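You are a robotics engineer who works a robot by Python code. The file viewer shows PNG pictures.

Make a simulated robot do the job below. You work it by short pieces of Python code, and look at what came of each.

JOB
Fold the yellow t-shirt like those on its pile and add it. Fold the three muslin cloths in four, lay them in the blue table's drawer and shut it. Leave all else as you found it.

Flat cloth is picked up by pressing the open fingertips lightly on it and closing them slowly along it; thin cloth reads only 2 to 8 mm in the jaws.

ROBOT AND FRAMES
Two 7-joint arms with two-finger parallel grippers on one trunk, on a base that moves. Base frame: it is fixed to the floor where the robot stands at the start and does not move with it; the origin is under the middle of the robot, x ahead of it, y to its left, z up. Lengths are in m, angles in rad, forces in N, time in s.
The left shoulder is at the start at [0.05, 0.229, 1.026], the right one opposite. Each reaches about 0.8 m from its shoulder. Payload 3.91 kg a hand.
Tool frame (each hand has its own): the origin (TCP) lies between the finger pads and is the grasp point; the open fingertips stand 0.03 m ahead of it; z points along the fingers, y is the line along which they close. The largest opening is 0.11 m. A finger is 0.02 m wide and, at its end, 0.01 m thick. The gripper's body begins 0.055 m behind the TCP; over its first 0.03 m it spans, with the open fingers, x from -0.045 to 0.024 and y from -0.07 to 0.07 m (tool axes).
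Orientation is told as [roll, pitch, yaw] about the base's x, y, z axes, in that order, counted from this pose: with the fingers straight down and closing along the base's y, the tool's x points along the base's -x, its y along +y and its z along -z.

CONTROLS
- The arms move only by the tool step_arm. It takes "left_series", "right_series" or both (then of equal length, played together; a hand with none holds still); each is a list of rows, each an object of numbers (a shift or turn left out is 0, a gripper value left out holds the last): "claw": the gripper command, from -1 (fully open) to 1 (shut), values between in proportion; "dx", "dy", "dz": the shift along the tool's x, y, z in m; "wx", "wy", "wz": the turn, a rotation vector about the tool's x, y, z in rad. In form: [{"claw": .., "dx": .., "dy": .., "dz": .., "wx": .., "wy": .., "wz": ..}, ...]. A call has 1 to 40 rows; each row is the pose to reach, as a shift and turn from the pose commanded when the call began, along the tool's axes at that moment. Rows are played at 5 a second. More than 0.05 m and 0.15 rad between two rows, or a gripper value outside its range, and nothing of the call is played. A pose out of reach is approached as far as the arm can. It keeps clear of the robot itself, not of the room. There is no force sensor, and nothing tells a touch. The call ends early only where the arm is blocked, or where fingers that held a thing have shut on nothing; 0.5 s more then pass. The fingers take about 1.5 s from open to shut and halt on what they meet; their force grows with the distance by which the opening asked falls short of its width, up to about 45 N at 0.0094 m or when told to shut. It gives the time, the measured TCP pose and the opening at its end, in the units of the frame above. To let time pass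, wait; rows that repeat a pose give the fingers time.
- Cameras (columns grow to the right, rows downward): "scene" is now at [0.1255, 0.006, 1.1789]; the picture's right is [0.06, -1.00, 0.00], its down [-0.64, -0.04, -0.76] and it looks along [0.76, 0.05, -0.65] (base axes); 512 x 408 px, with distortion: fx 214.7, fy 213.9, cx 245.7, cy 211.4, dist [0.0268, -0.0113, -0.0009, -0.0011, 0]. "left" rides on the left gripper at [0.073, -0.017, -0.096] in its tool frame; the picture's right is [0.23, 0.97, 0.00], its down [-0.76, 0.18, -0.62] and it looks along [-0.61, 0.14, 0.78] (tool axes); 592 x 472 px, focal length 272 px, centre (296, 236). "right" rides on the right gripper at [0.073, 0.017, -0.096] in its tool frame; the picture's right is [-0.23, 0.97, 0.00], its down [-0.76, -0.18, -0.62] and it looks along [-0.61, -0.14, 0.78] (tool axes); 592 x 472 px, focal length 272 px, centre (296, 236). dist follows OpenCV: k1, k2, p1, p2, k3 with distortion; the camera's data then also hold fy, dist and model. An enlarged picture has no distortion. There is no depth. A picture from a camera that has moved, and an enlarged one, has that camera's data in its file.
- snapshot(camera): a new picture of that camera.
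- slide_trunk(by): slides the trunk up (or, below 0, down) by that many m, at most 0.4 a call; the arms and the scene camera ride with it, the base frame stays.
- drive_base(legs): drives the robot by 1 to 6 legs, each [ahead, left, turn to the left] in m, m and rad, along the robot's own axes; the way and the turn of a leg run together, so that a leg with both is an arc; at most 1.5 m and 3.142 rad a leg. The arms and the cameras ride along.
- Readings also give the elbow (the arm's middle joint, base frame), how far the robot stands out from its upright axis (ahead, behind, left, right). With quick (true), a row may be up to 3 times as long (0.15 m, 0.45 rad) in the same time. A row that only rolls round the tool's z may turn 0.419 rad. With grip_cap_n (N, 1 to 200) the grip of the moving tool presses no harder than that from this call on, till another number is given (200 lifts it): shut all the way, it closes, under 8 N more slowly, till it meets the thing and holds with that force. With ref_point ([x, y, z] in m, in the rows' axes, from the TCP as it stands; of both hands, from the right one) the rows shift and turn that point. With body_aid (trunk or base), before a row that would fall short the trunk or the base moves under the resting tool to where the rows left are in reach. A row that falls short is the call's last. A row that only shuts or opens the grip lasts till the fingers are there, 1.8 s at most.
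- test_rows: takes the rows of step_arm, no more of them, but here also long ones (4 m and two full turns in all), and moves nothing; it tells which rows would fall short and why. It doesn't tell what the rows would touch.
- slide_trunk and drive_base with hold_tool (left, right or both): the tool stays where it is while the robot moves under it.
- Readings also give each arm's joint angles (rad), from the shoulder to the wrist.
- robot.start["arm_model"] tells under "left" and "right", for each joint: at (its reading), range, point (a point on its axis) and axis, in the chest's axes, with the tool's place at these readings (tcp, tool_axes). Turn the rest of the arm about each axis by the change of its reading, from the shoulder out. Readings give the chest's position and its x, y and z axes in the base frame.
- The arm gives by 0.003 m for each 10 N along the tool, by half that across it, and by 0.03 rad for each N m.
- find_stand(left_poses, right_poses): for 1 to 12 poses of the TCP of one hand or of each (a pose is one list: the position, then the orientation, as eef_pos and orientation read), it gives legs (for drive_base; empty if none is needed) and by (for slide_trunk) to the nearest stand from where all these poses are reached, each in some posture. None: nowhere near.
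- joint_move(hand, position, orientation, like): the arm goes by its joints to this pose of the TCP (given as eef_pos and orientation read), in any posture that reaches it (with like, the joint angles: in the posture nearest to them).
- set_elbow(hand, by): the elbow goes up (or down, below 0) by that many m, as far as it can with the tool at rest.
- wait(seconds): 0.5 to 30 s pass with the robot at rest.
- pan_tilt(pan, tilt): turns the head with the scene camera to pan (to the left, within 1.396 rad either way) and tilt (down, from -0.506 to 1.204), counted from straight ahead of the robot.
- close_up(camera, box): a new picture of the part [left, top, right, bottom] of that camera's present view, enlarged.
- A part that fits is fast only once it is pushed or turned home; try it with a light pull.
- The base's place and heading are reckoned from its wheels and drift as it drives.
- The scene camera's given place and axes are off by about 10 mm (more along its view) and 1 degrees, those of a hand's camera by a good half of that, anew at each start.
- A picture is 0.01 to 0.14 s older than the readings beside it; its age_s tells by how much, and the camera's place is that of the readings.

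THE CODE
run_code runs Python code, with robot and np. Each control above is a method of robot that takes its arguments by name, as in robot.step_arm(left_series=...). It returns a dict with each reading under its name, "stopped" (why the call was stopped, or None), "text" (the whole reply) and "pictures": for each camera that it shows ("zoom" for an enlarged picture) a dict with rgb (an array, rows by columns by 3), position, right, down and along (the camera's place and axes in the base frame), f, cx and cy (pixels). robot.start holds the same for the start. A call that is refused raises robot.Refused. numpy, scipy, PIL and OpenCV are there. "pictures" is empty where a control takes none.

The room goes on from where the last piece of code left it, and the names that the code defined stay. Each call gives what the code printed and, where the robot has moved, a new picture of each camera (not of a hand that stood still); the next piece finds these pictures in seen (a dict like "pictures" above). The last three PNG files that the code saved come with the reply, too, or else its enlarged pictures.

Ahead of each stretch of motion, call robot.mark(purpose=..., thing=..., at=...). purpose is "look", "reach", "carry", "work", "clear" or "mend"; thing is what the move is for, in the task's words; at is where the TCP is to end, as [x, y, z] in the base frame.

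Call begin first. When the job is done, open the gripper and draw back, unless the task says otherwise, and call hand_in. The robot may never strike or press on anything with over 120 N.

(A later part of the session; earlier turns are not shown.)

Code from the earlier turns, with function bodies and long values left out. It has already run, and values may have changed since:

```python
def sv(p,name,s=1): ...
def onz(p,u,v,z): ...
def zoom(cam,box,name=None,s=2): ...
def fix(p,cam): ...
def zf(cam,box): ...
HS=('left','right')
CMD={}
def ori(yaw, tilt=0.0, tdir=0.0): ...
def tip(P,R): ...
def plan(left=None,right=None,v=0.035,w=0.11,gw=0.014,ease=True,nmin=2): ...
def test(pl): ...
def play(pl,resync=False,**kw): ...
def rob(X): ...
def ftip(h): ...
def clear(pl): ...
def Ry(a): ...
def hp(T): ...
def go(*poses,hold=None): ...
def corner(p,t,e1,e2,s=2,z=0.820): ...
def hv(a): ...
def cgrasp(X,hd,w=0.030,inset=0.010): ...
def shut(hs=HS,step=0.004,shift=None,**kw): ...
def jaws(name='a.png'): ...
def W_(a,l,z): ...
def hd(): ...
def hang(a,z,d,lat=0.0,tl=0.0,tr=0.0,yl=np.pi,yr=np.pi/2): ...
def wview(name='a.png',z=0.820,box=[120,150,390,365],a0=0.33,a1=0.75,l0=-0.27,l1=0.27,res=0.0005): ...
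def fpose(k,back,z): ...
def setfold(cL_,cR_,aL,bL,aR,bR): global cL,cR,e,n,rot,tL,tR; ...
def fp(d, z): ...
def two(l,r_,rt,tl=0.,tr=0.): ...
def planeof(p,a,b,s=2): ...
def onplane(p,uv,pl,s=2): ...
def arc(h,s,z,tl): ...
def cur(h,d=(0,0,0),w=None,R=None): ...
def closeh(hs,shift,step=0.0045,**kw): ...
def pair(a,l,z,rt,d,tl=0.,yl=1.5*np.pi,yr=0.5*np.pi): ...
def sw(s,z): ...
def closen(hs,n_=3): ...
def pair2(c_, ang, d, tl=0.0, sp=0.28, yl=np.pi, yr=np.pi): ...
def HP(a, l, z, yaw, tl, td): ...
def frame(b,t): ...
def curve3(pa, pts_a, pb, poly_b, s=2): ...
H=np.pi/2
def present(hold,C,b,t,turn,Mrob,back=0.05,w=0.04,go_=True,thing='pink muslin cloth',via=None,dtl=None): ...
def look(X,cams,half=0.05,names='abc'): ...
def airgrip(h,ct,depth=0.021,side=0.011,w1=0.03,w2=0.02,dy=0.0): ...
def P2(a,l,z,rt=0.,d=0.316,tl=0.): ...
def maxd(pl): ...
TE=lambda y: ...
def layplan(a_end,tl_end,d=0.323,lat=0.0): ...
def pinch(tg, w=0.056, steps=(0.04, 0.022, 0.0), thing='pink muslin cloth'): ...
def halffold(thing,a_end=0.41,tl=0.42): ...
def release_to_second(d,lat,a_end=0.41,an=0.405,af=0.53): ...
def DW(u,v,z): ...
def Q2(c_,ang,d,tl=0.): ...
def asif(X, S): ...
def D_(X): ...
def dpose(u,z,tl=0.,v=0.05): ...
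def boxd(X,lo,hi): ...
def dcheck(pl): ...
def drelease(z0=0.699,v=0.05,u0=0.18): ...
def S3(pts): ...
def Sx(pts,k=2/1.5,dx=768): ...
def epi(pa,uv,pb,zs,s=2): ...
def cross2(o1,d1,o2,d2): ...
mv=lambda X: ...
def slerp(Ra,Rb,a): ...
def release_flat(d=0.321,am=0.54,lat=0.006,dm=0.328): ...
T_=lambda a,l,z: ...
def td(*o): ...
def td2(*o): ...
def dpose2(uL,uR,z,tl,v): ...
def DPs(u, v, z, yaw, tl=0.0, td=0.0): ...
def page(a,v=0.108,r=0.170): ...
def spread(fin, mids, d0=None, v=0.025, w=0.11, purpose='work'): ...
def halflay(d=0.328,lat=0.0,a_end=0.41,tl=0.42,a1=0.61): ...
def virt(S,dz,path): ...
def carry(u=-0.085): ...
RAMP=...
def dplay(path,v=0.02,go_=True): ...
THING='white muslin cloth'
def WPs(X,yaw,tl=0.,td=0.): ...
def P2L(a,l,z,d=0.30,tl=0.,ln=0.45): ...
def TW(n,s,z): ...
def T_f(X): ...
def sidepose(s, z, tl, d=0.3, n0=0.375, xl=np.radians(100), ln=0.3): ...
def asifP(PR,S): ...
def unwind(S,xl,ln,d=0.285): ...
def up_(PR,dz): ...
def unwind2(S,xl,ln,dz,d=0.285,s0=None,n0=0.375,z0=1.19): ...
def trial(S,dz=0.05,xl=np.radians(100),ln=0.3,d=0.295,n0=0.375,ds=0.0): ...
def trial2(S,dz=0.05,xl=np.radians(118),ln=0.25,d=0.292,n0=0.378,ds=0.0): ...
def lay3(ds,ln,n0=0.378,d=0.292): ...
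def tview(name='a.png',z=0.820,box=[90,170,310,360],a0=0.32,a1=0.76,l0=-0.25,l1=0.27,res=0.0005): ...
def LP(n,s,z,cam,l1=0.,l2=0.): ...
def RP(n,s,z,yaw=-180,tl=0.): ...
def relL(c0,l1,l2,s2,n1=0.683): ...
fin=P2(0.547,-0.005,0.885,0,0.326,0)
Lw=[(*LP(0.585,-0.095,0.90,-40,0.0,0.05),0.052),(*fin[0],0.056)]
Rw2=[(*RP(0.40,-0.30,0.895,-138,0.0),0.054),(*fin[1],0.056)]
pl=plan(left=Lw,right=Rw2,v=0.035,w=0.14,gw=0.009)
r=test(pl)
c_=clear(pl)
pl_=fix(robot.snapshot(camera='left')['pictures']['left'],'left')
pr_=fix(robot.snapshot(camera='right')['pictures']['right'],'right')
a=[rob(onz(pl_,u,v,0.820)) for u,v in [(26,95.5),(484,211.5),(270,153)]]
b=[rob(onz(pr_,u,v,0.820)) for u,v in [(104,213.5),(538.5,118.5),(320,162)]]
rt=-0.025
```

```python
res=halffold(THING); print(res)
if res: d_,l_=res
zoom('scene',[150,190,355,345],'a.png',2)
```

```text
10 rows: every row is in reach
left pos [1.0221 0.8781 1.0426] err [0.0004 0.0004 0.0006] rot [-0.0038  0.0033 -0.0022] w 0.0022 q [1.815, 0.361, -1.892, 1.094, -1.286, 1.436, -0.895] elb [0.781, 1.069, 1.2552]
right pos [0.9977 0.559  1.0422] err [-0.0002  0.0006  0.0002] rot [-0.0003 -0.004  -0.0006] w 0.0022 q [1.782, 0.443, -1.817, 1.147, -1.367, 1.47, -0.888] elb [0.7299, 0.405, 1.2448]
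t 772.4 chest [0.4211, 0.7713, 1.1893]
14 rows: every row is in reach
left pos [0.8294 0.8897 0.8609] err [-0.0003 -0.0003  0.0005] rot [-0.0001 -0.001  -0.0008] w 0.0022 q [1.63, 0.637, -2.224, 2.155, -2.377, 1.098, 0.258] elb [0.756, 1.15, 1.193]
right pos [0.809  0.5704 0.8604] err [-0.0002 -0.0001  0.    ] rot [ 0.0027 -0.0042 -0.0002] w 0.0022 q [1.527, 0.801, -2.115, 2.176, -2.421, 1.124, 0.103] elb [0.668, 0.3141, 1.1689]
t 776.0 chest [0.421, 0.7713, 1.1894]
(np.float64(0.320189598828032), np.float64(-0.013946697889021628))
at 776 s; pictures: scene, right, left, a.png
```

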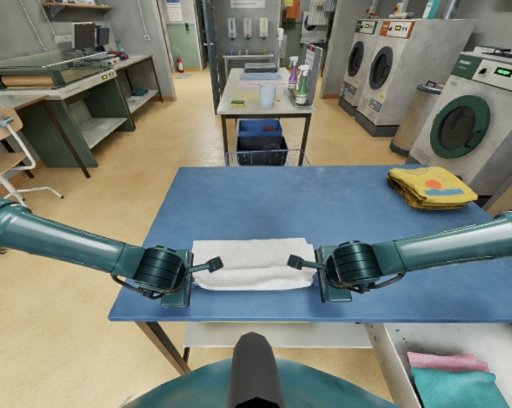

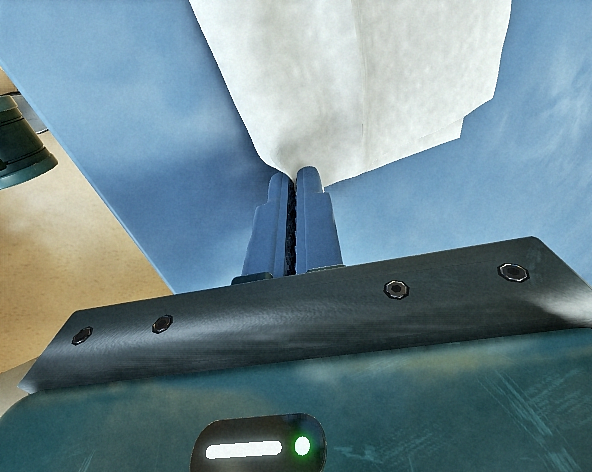

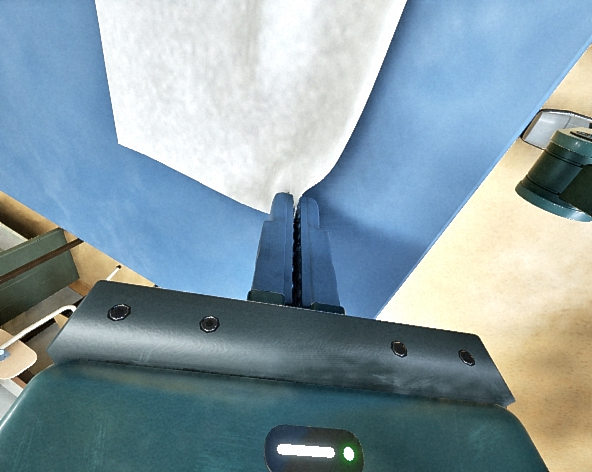

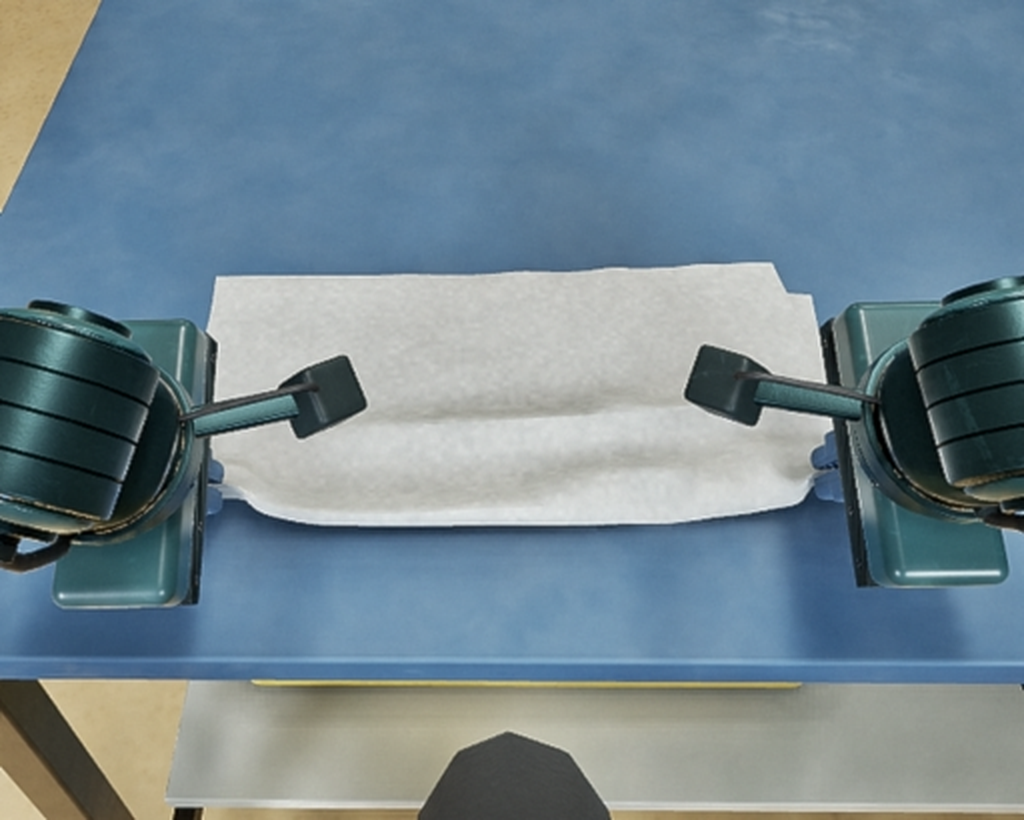

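```python
zl=zf('left',[70,40,270,200]); sv(zl,'a.png',2); zr=zf('right',[350,30,550,190]); sv(zr,'b.png',2)
pr_=fix(robot.snapshot(camera='right')['pictures']['right'],'right'); pl_=fix(robot.snapshot(camera='left')['pictures']['left'],'left')
print([rob(onz(pr_,u,v,0.822)) for u,v in [(494.5,97),(461,137.5),(463,118)]], rob(onz(pl_,118.5,143.5,0.822)))
```

```text
[array([ 0.5628, -0.1763,  0.822 ]), array([ 0.5369, -0.1946,  0.822 ]), array([ 0.5364, -0.1813,  0.822 ])] [0.5584 0.1658 0.822 ]
at 776 s; pictures: a.png, b.png
```

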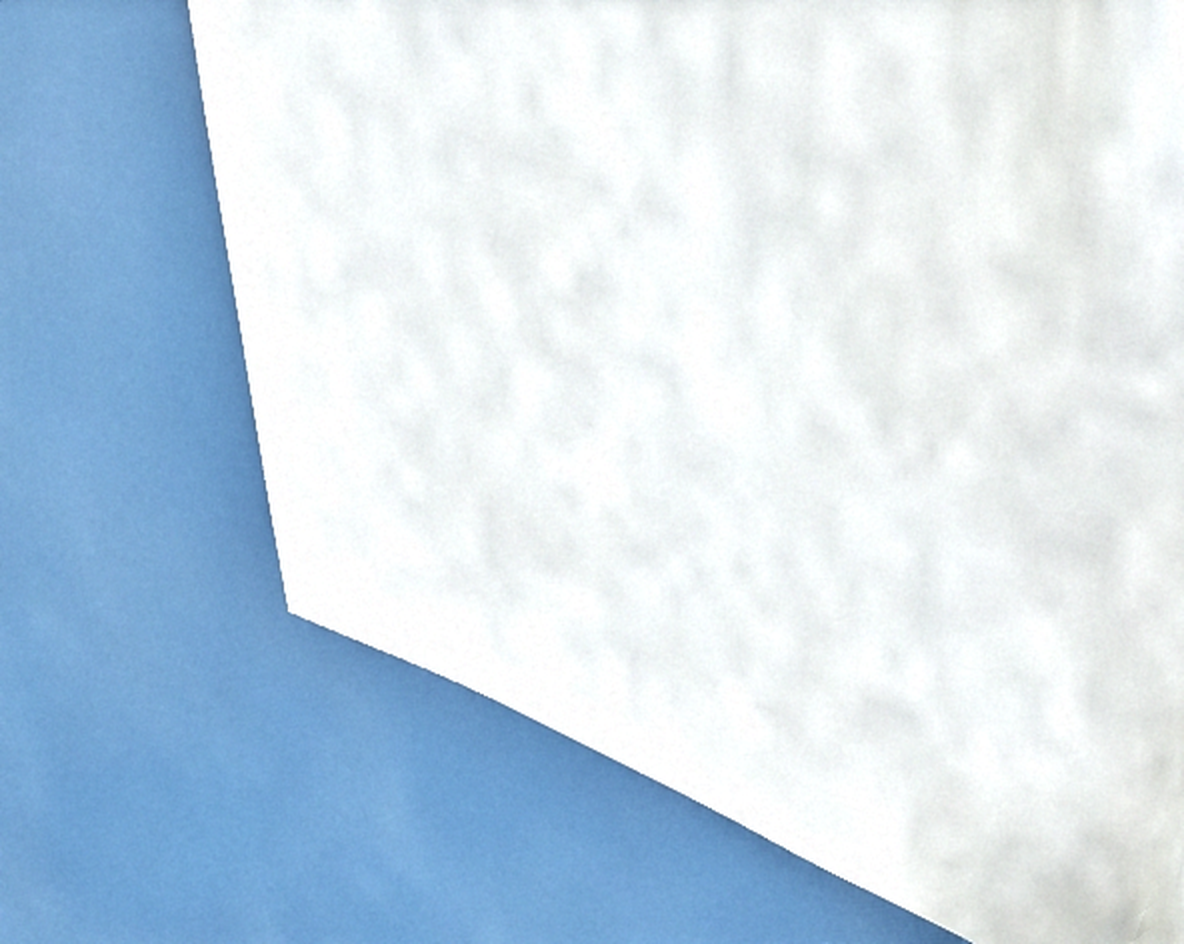

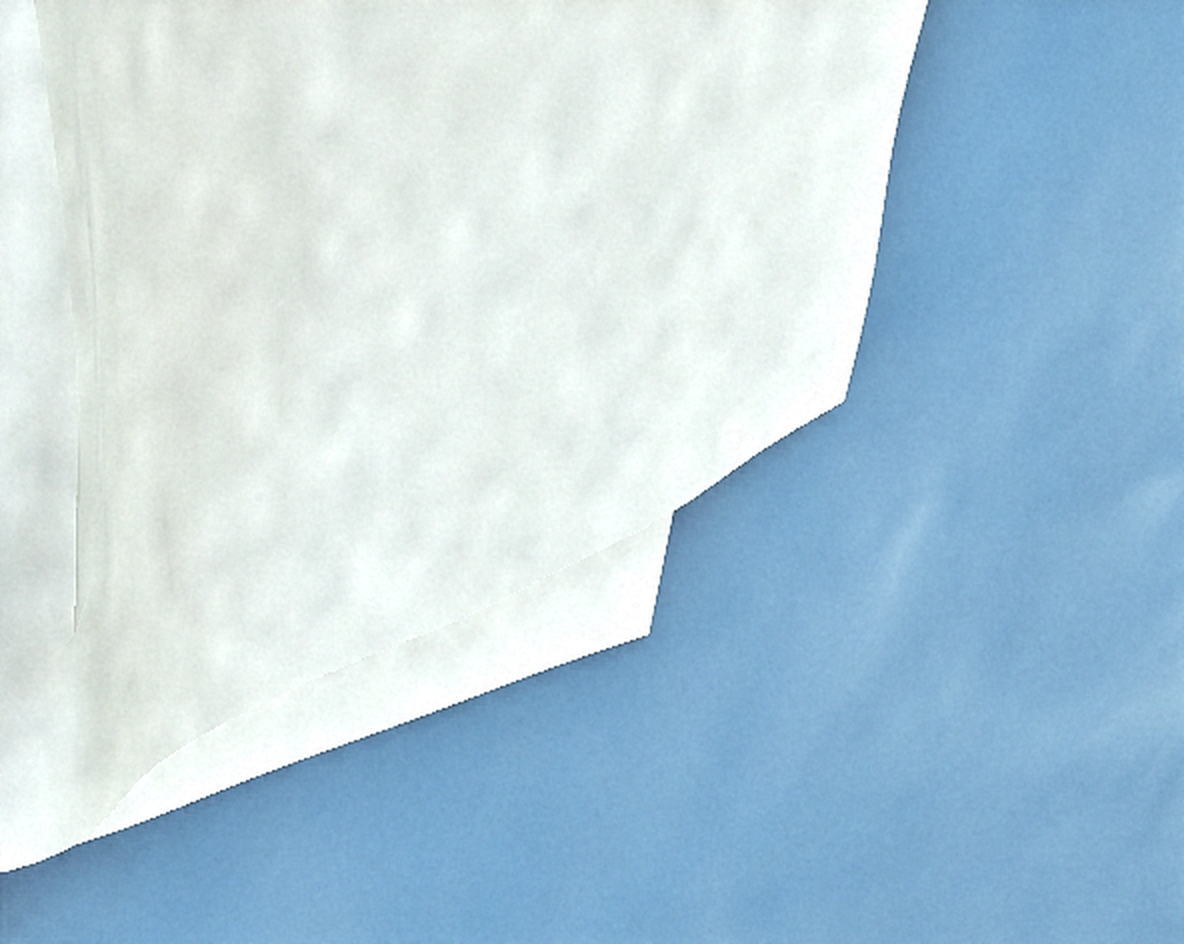

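```python
pl,ok,at_=release_to_second(d_,l_,af=0.526)
if ok:
    robot.mark(purpose='reach',thing=THING,at=list(at_)); play(pl)
    Z=wview(box=[150,205,355,335],a0=.33,a1=.66)
```

```text
20 rows: every row is in reach
hand-hand min 0.027 (end 0.046), lowest body z 0.883
left pos [0.8157 0.7305 0.9056] err [-0.001   0.0001  0.0006] rot [0.0003 0.004  0.001 ] w 0.0548 q [1.698, 0.148, -2.011, 1.693, -1.484, 1.14, -1.641] elb [0.795, 1.0039, 1.219]
right pos [0.9526 0.7229 0.9047] err [ 0.0002  0.0012 -0.0003] rot [-0.004   0.0003 -0.0006] w 0.0548 q [1.55, 0.108, -1.873, 1.117, -1.456, 1.292, 0.993] elb [0.764, 0.5039, 1.176]
t 780.4 chest [0.4207, 0.7711, 1.1884]
at 780 s; pictures: scene, right, left, b.png, a.png
```

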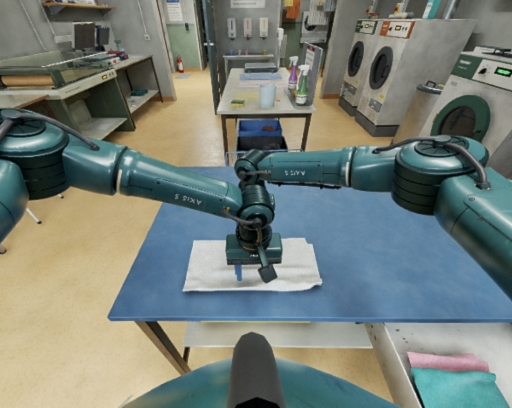

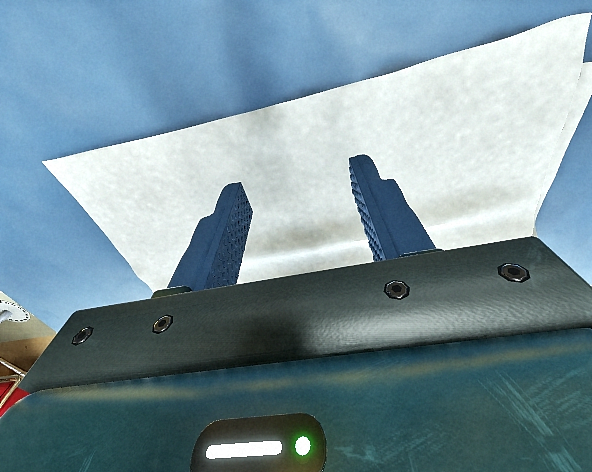

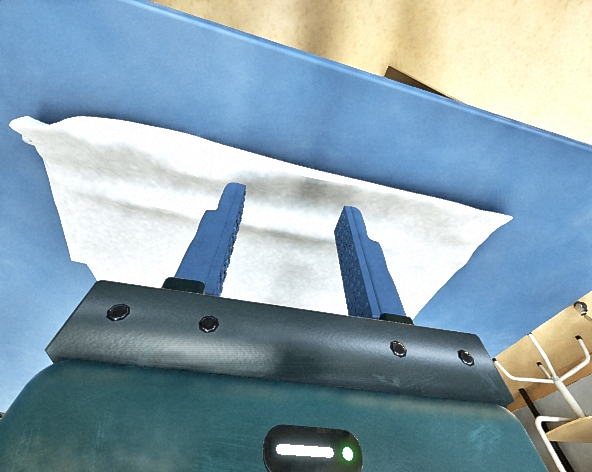

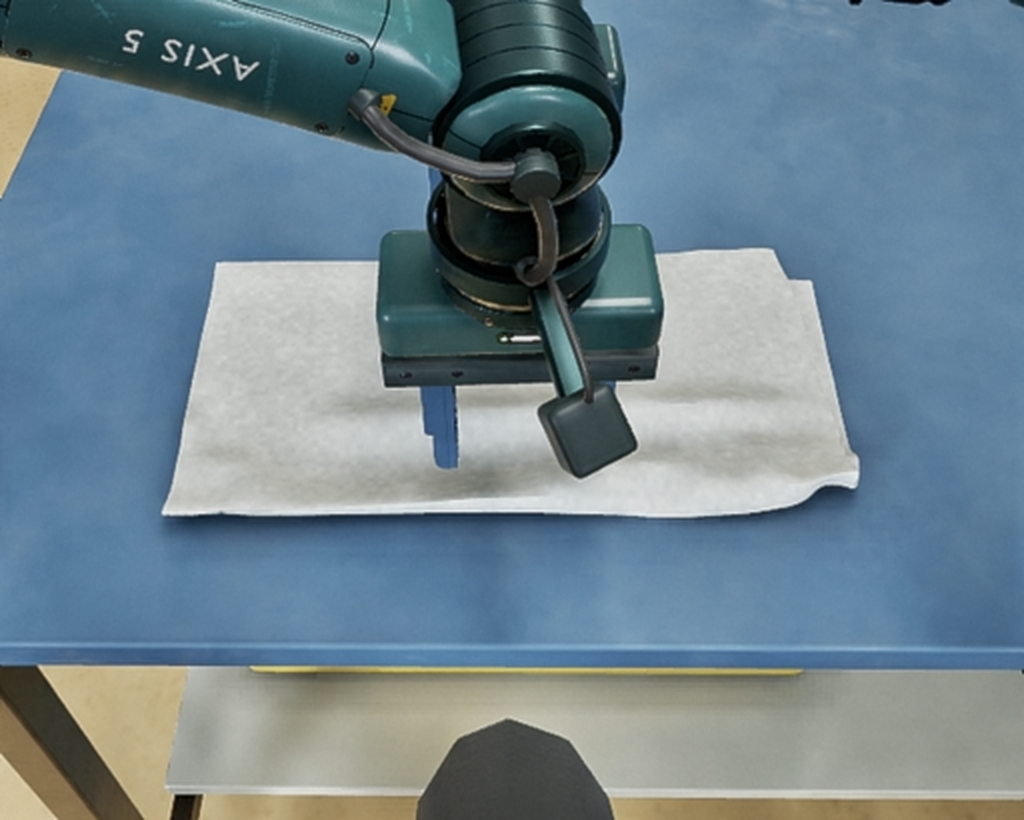

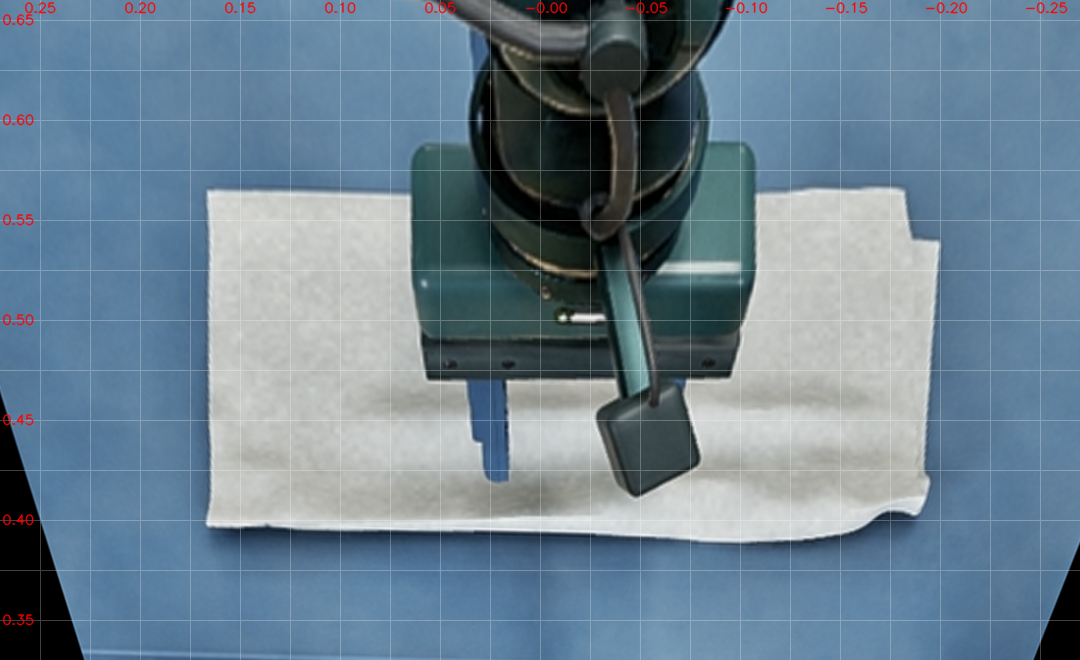

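```python
zoom('left',[0,80,160,230],'a.png',2); zoom('scene',[280,255,335,300],'b.png',2); zoom('right',[400,0,592,260],'c.png',2)
print([rob(ftip(h)) for h in HS])
```

```text
[array([ 0.395 , -0.0139,  0.875 ]), array([ 0.531 , -0.0139,  0.875 ])]
at 780 s; pictures: a.png, b.png, c.png
```

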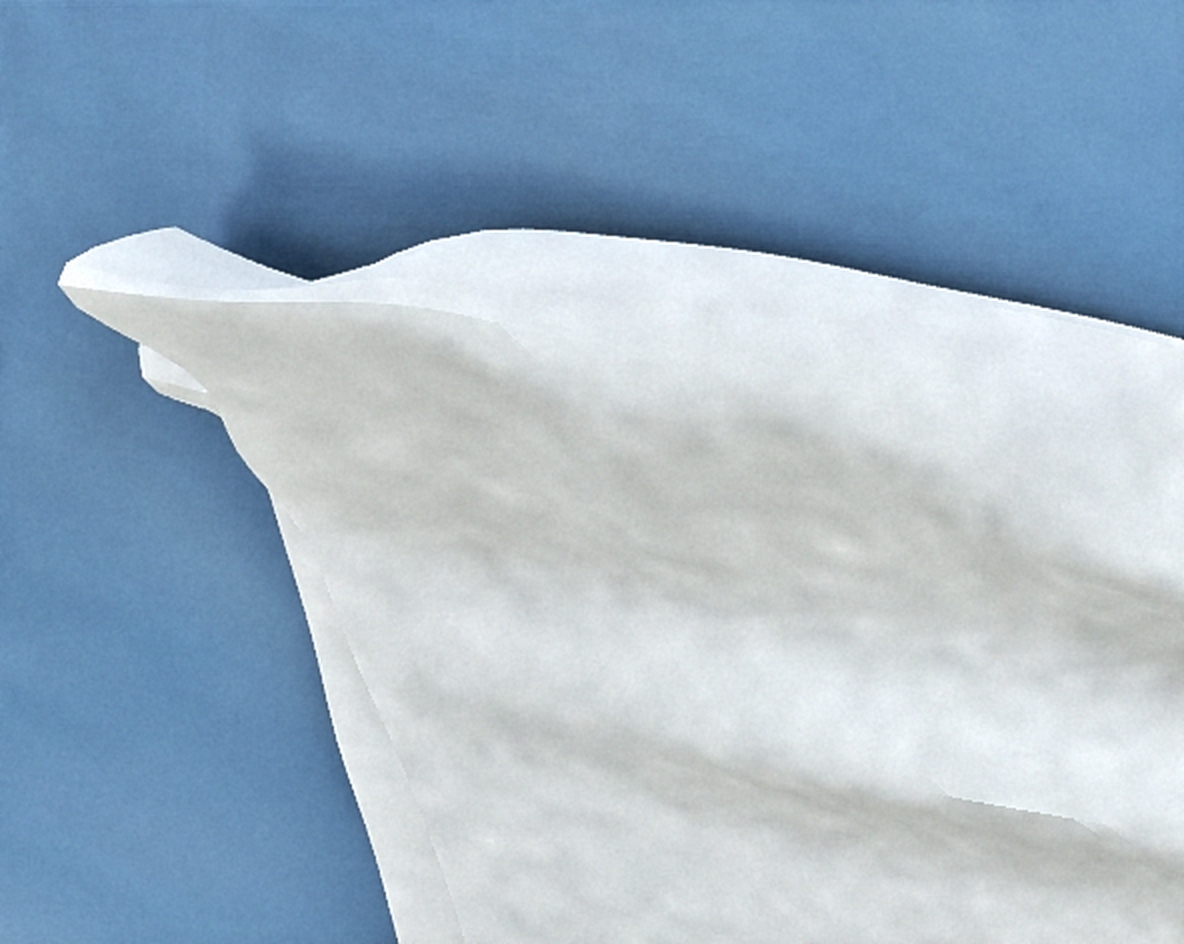

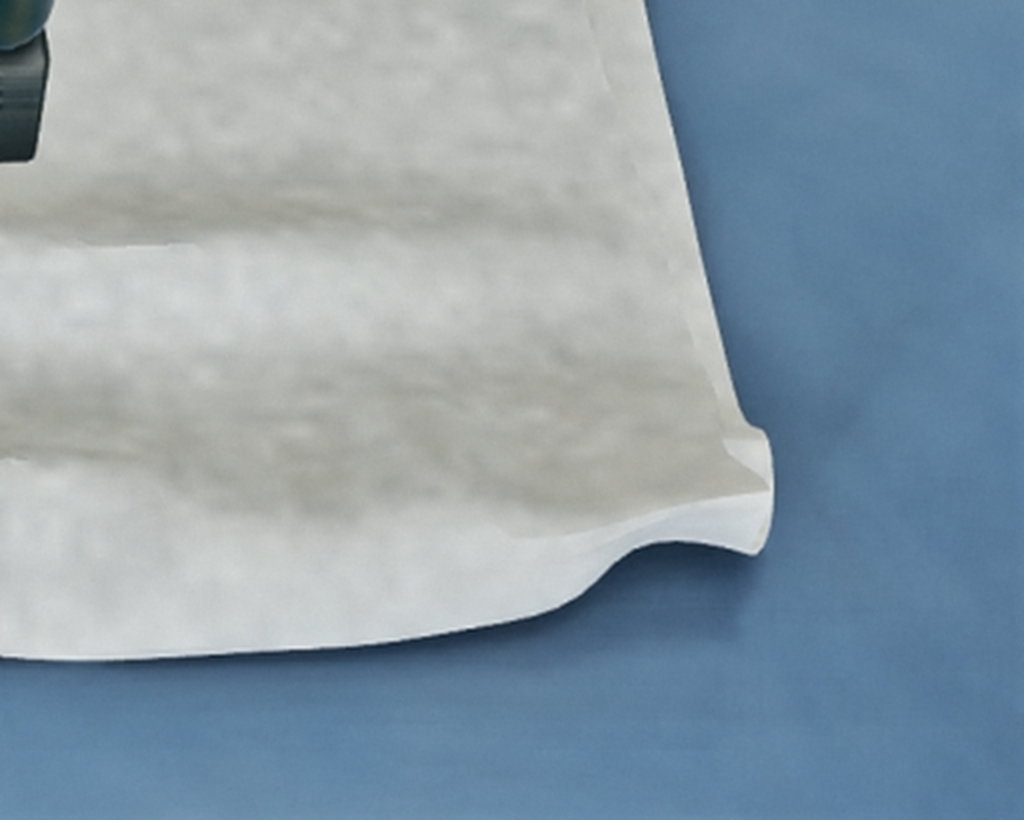

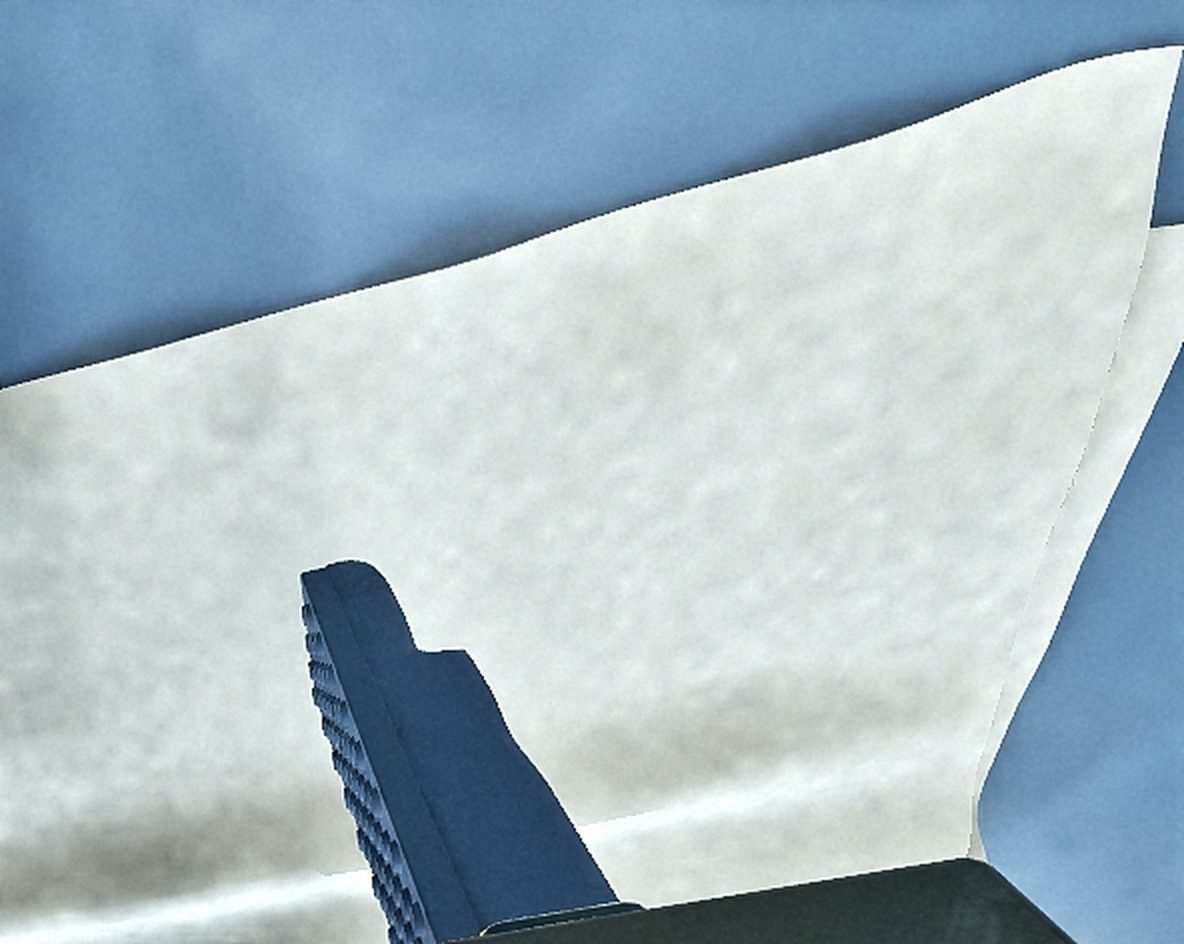

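```python
rt=-0.03
pinch({'left':(W_(0.404,-0.008,0.8192),ori(hd()+rt)),'right':(W_(0.527,-0.012,0.8182),ori(hd()-np.pi+rt))},thing=THING)
zoom('scene',[150,205,355,335],'b.png',2)
```

```text
6 rows: every row is in reach
hand-hand min 0.033 (end 0.033), lowest body z 0.903
left pos [0.8266 0.7361 0.8512] err [0.0005 0.0003 0.002 ] rot [0.0002 0.002  0.003 ] w 0.0548 q [1.59, 0.129, -2.073, 1.6, -1.562, 1.072, -1.703] elb [0.797, 0.998, 1.185]
right pos [0.9487 0.7246 0.8487] err [0.0001 0.0007 0.0005] rot [0.0002 0.002  0.0064] w 0.0548 q [1.447, 0.075, -1.909, 1.047, -1.503, 1.21, 1.002] elb [0.7619, 0.5142, 1.1439]
t 782.1 chest [0.4204, 0.7711, 1.1885]
left pos [0.8262 0.736  0.8504] err [0.0001 0.0002 0.0012] rot [ 0.0018 -0.0022  0.005 ] w 0.0022 q [1.59, 0.127, -2.075, 1.602, -1.569, 1.068, -1.695] elb [0.797, 0.998, 1.185]
right pos [0.9478 0.7244 0.8495] err [-0.0008  0.0005  0.0013] rot [-0.0025 -0.0048 -0.0006] w 0.0073 q [1.452, 0.08, -1.913, 1.063, -1.51, 1.206, 1.019] elb [0.762, 0.5129, 1.1451]
t 788.6 chest [0.4203, 0.7711, 1.1884]
at 789 s; pictures: scene, right, left, a.png, b.png
```

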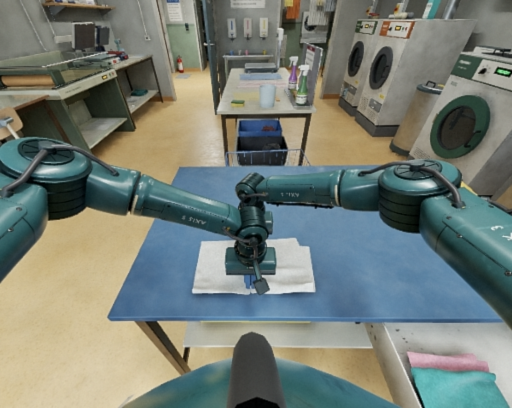

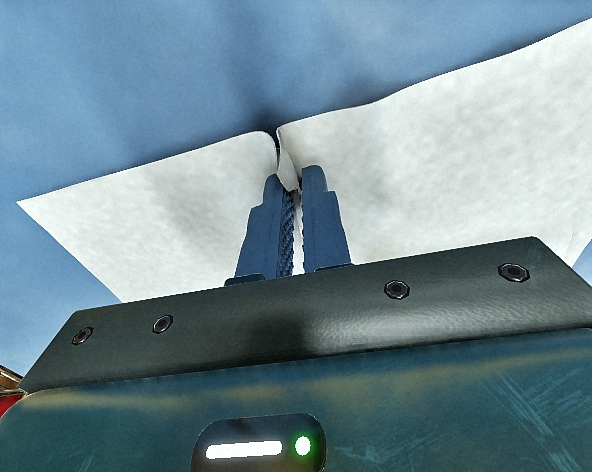

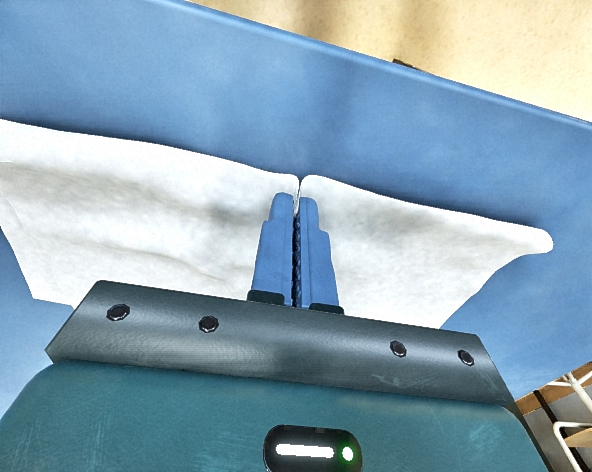

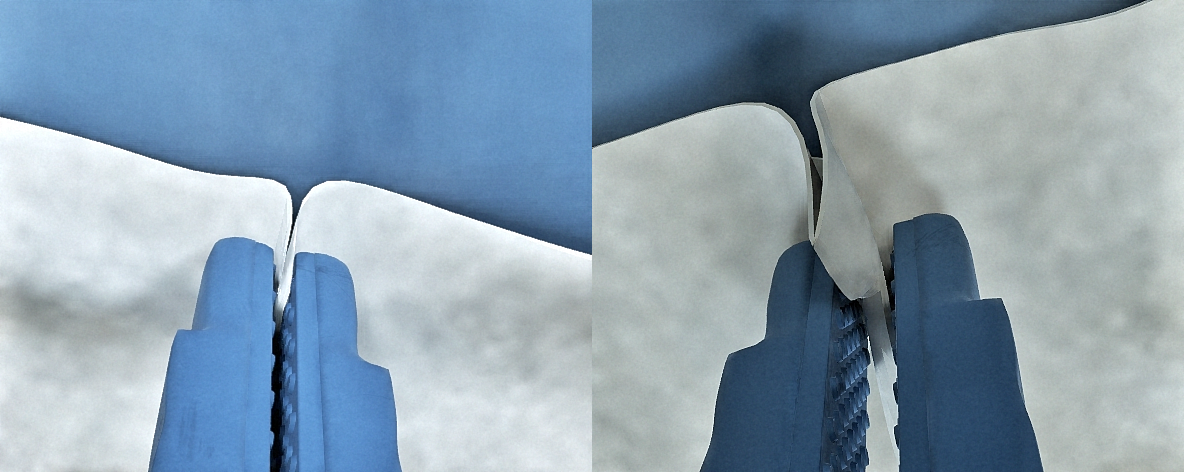

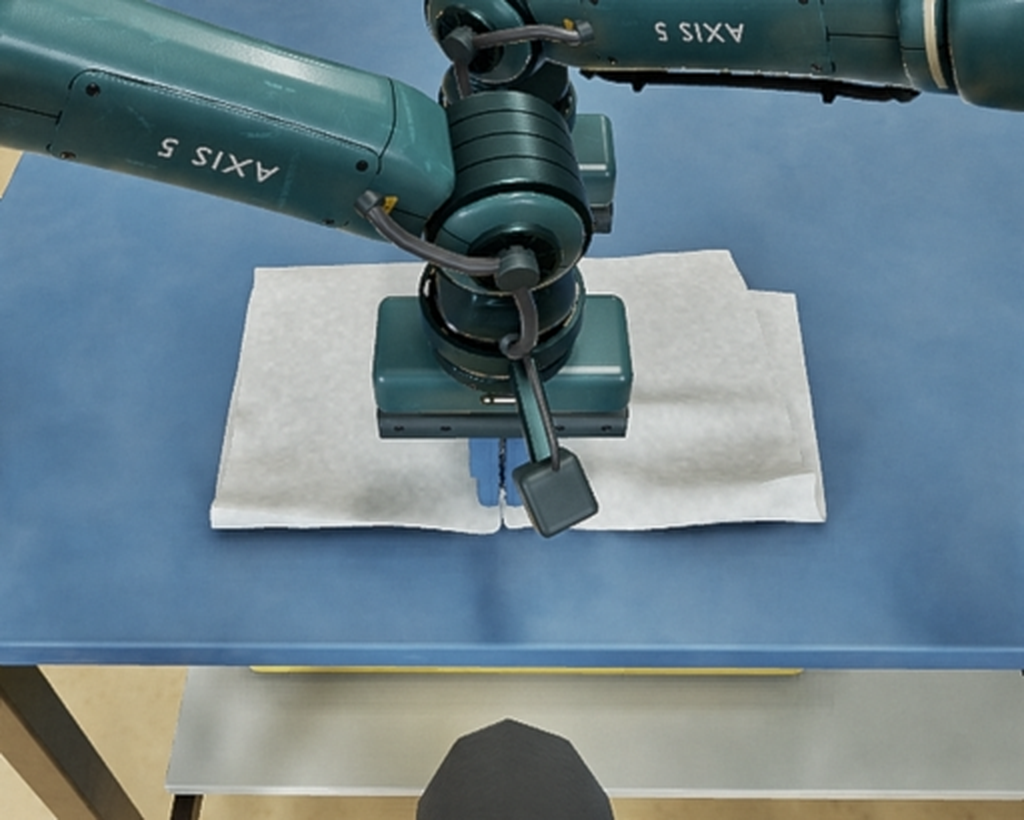

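```python
z_=zf('right',[245,115,345,215]); sv(z_,'a.png',2); z2=zf('right',[250,150,350,280]); sv(z2,'c.png',2)
print(rob(ftip('right')))
```

```text
[ 0.527  -0.012   0.8182]
at 789 s; pictures: a.png, c.png
```

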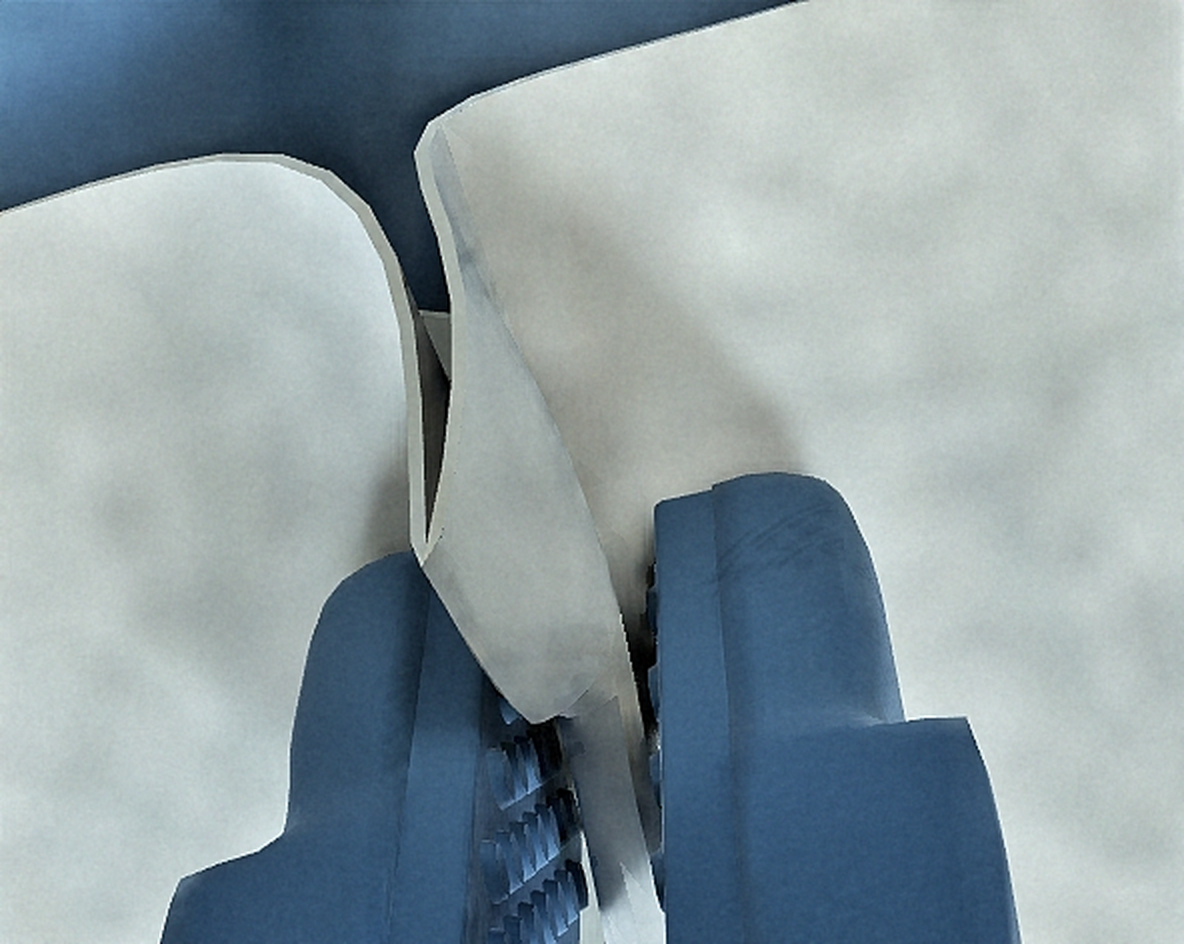

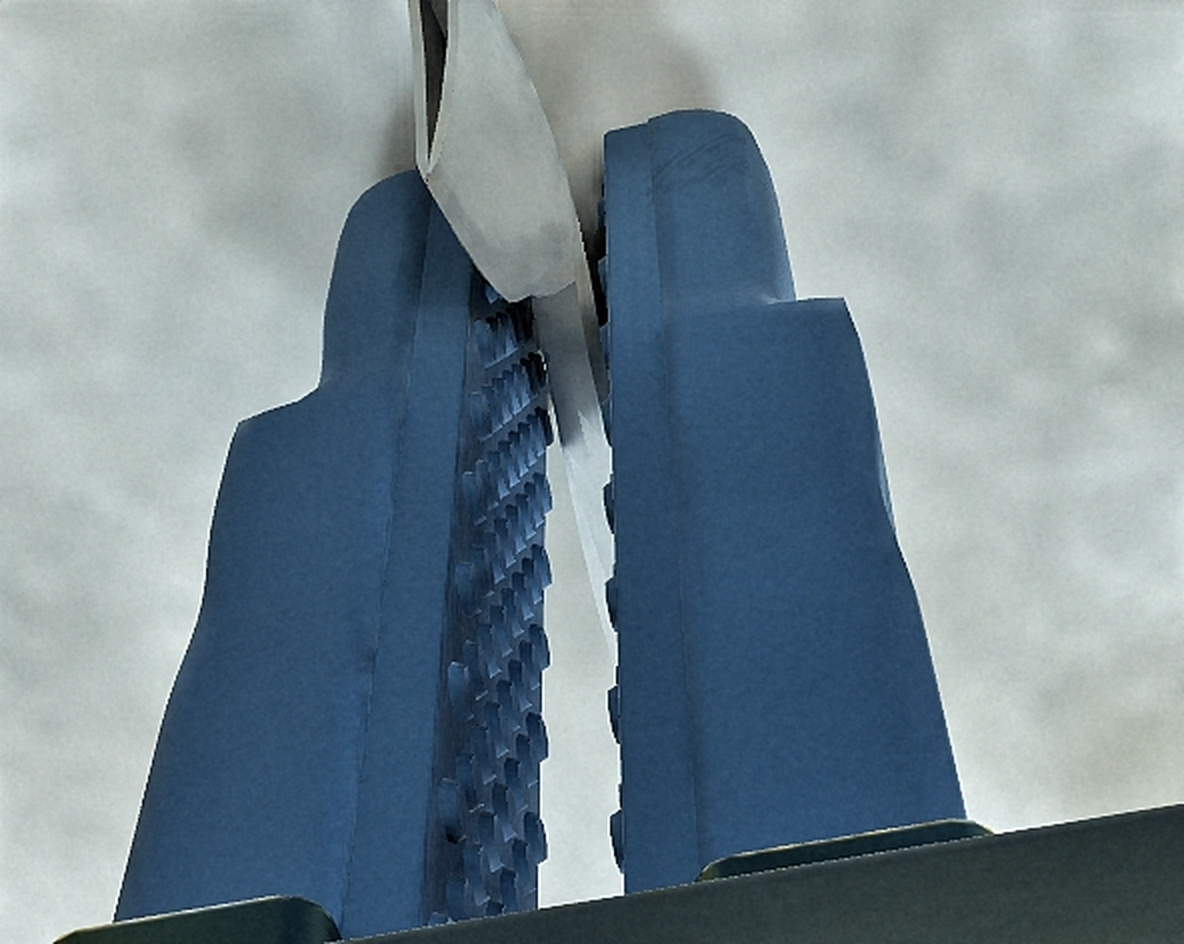

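```python
print('lower edge in gap',rob(onz(z_,435/2,312/2,0.820)),'top edge',rob(onz(z_,440/2,120/2,0.820)),rob(onz(z_,250/2,155/2,0.820)))
Z=wview(box=[170,215,335,315],a0=.35,a1=.62,l0=-0.22,l1=0.2,res=0.0004)
zoom('right',[0,170,150,310],'c.png',2)
```

```text
lower edge in gap [ 0.5494 -0.0072  0.82  ] top edge [ 0.5583 -0.0103  0.82  ] [ 0.5592 -0.0009  0.82  ]
at 789 s; pictures: b.png, a.png, c.png
```

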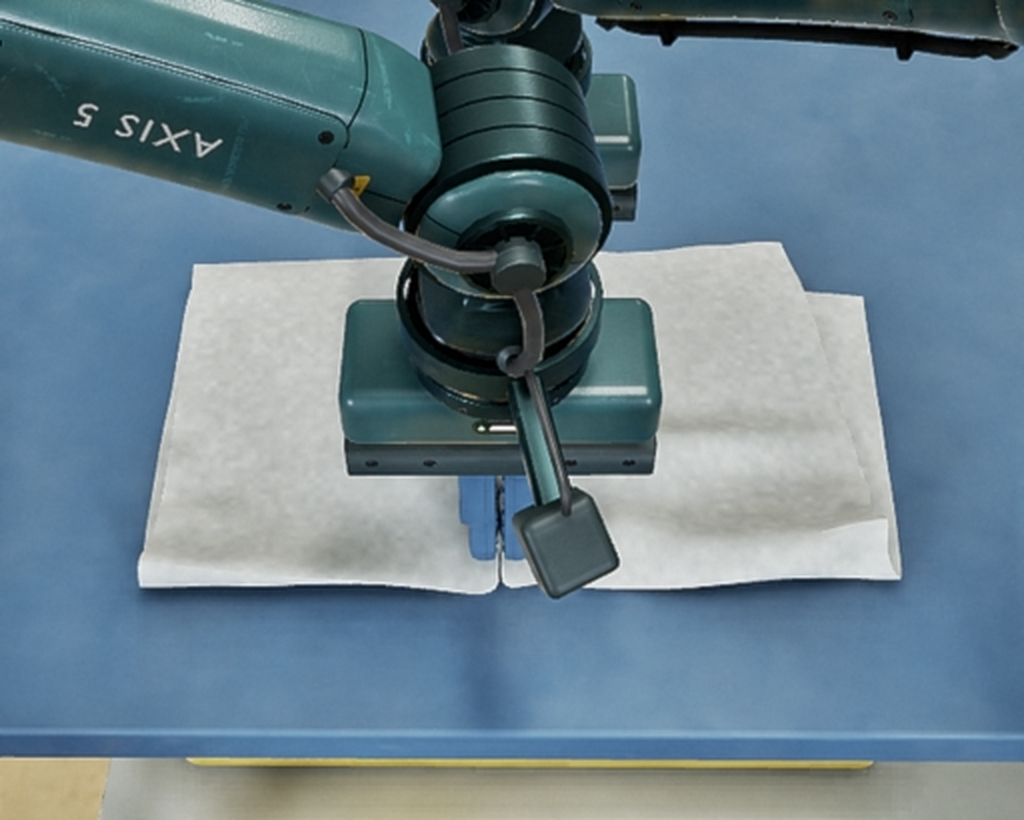

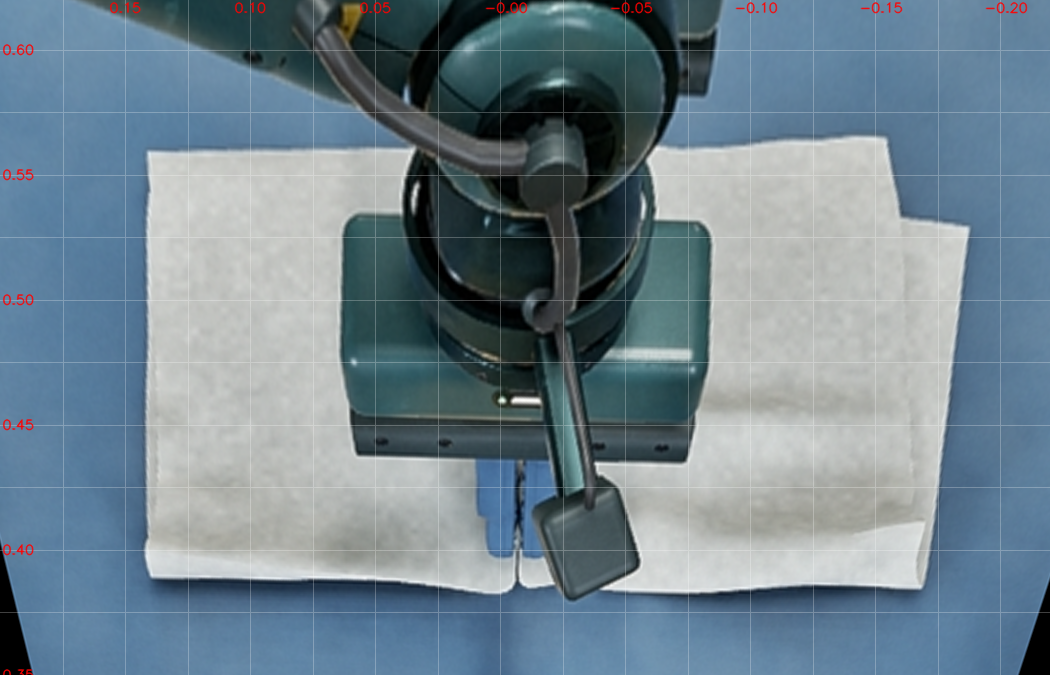

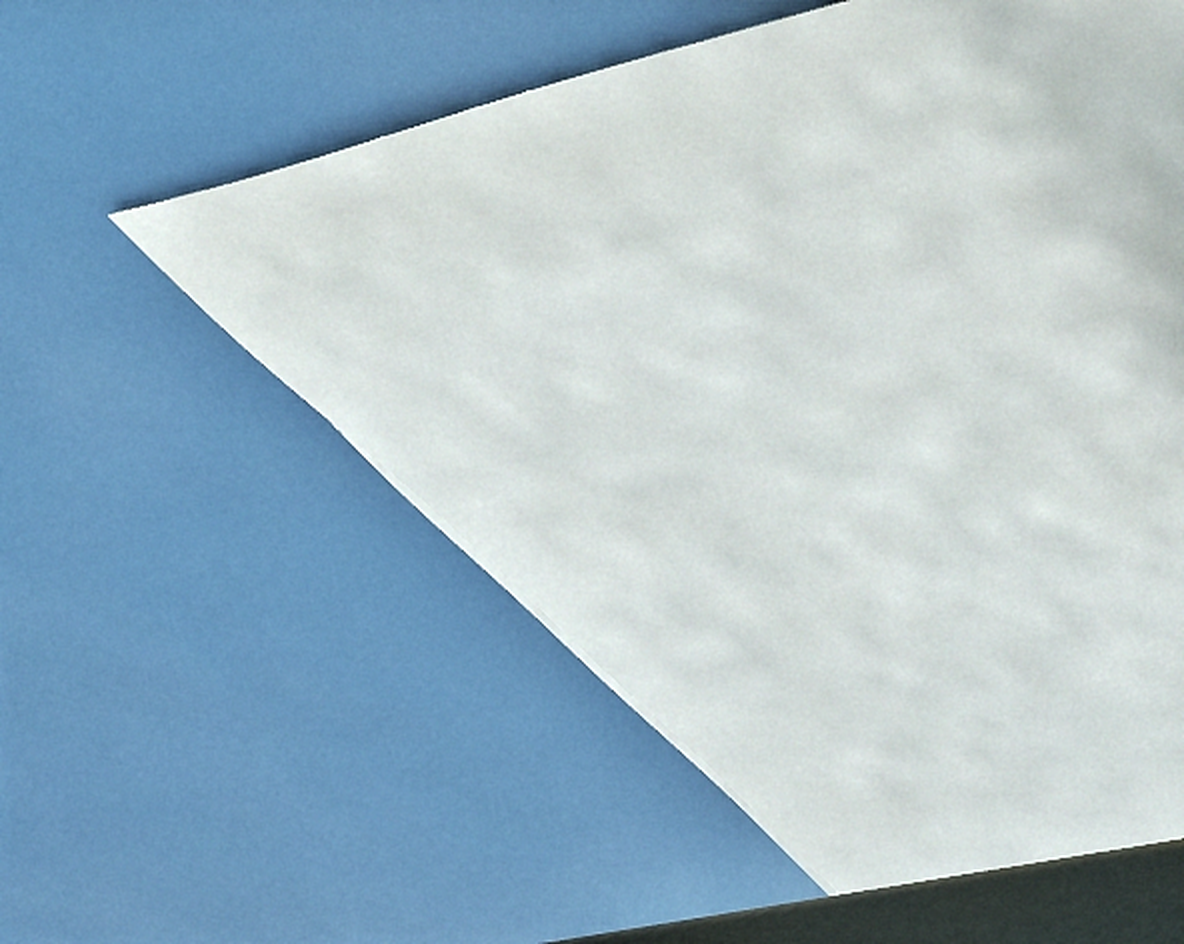

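```python
Rr=CMD['right'][1]; ud=hv(hd()+rt)
X0=W_(0.527,-0.012,0.8182)
def rf(da,z,w): X=X0+ud*da; X[2]=z; return (tip(X,Rr),Rr,w)
robot.mark(purpose='mend',thing=THING,at=list(rf(-0.011,0.819,0)[0]))
seq=[rf(0,0.8195,0.016),rf(-0.003,0.8212,0.016),rf(-0.008,0.8212,0.016),rf(-0.012,0.8205,0.016),rf(-0.012,0.8187,0.016)]
print(clear({'right':seq}))
play({'right':[rf(0,0.8182,0.016)]+seq})
play({'right':[rf(-0.012,0.8187,0.0)]},grip_cap_n=2)
z_=zf('right',[245,115,345,235]); sv(z_,'a.png',2)
```

```text
hand-hand min 0.021 (end 0.021), lowest body z 0.904
0.02107283144252736
right pos [0.9366 0.7254 0.8489] err [-0.      0.0004  0.0002] rot [-0.0018  0.0022  0.0004] w 0.0163 q [1.457, 0.099, -1.918, 1.124, -1.518, 1.203, 1.061] elb [0.762, 0.5069, 1.147]
t 795.3 chest [0.4206, 0.7711, 1.1884]
right pos [0.9362 0.7253 0.8487] err [-0.0004  0.0003  0.    ] rot [-0.003   0.0003  0.0004] w 0.002 q [1.457, 0.101, -1.918, 1.127, -1.52, 1.201, 1.065] elb [0.7621, 0.5059, 1.1471]
t 796.6 chest [0.4205, 0.7711, 1.1884]
at 797 s; pictures: scene, right, a.png
```

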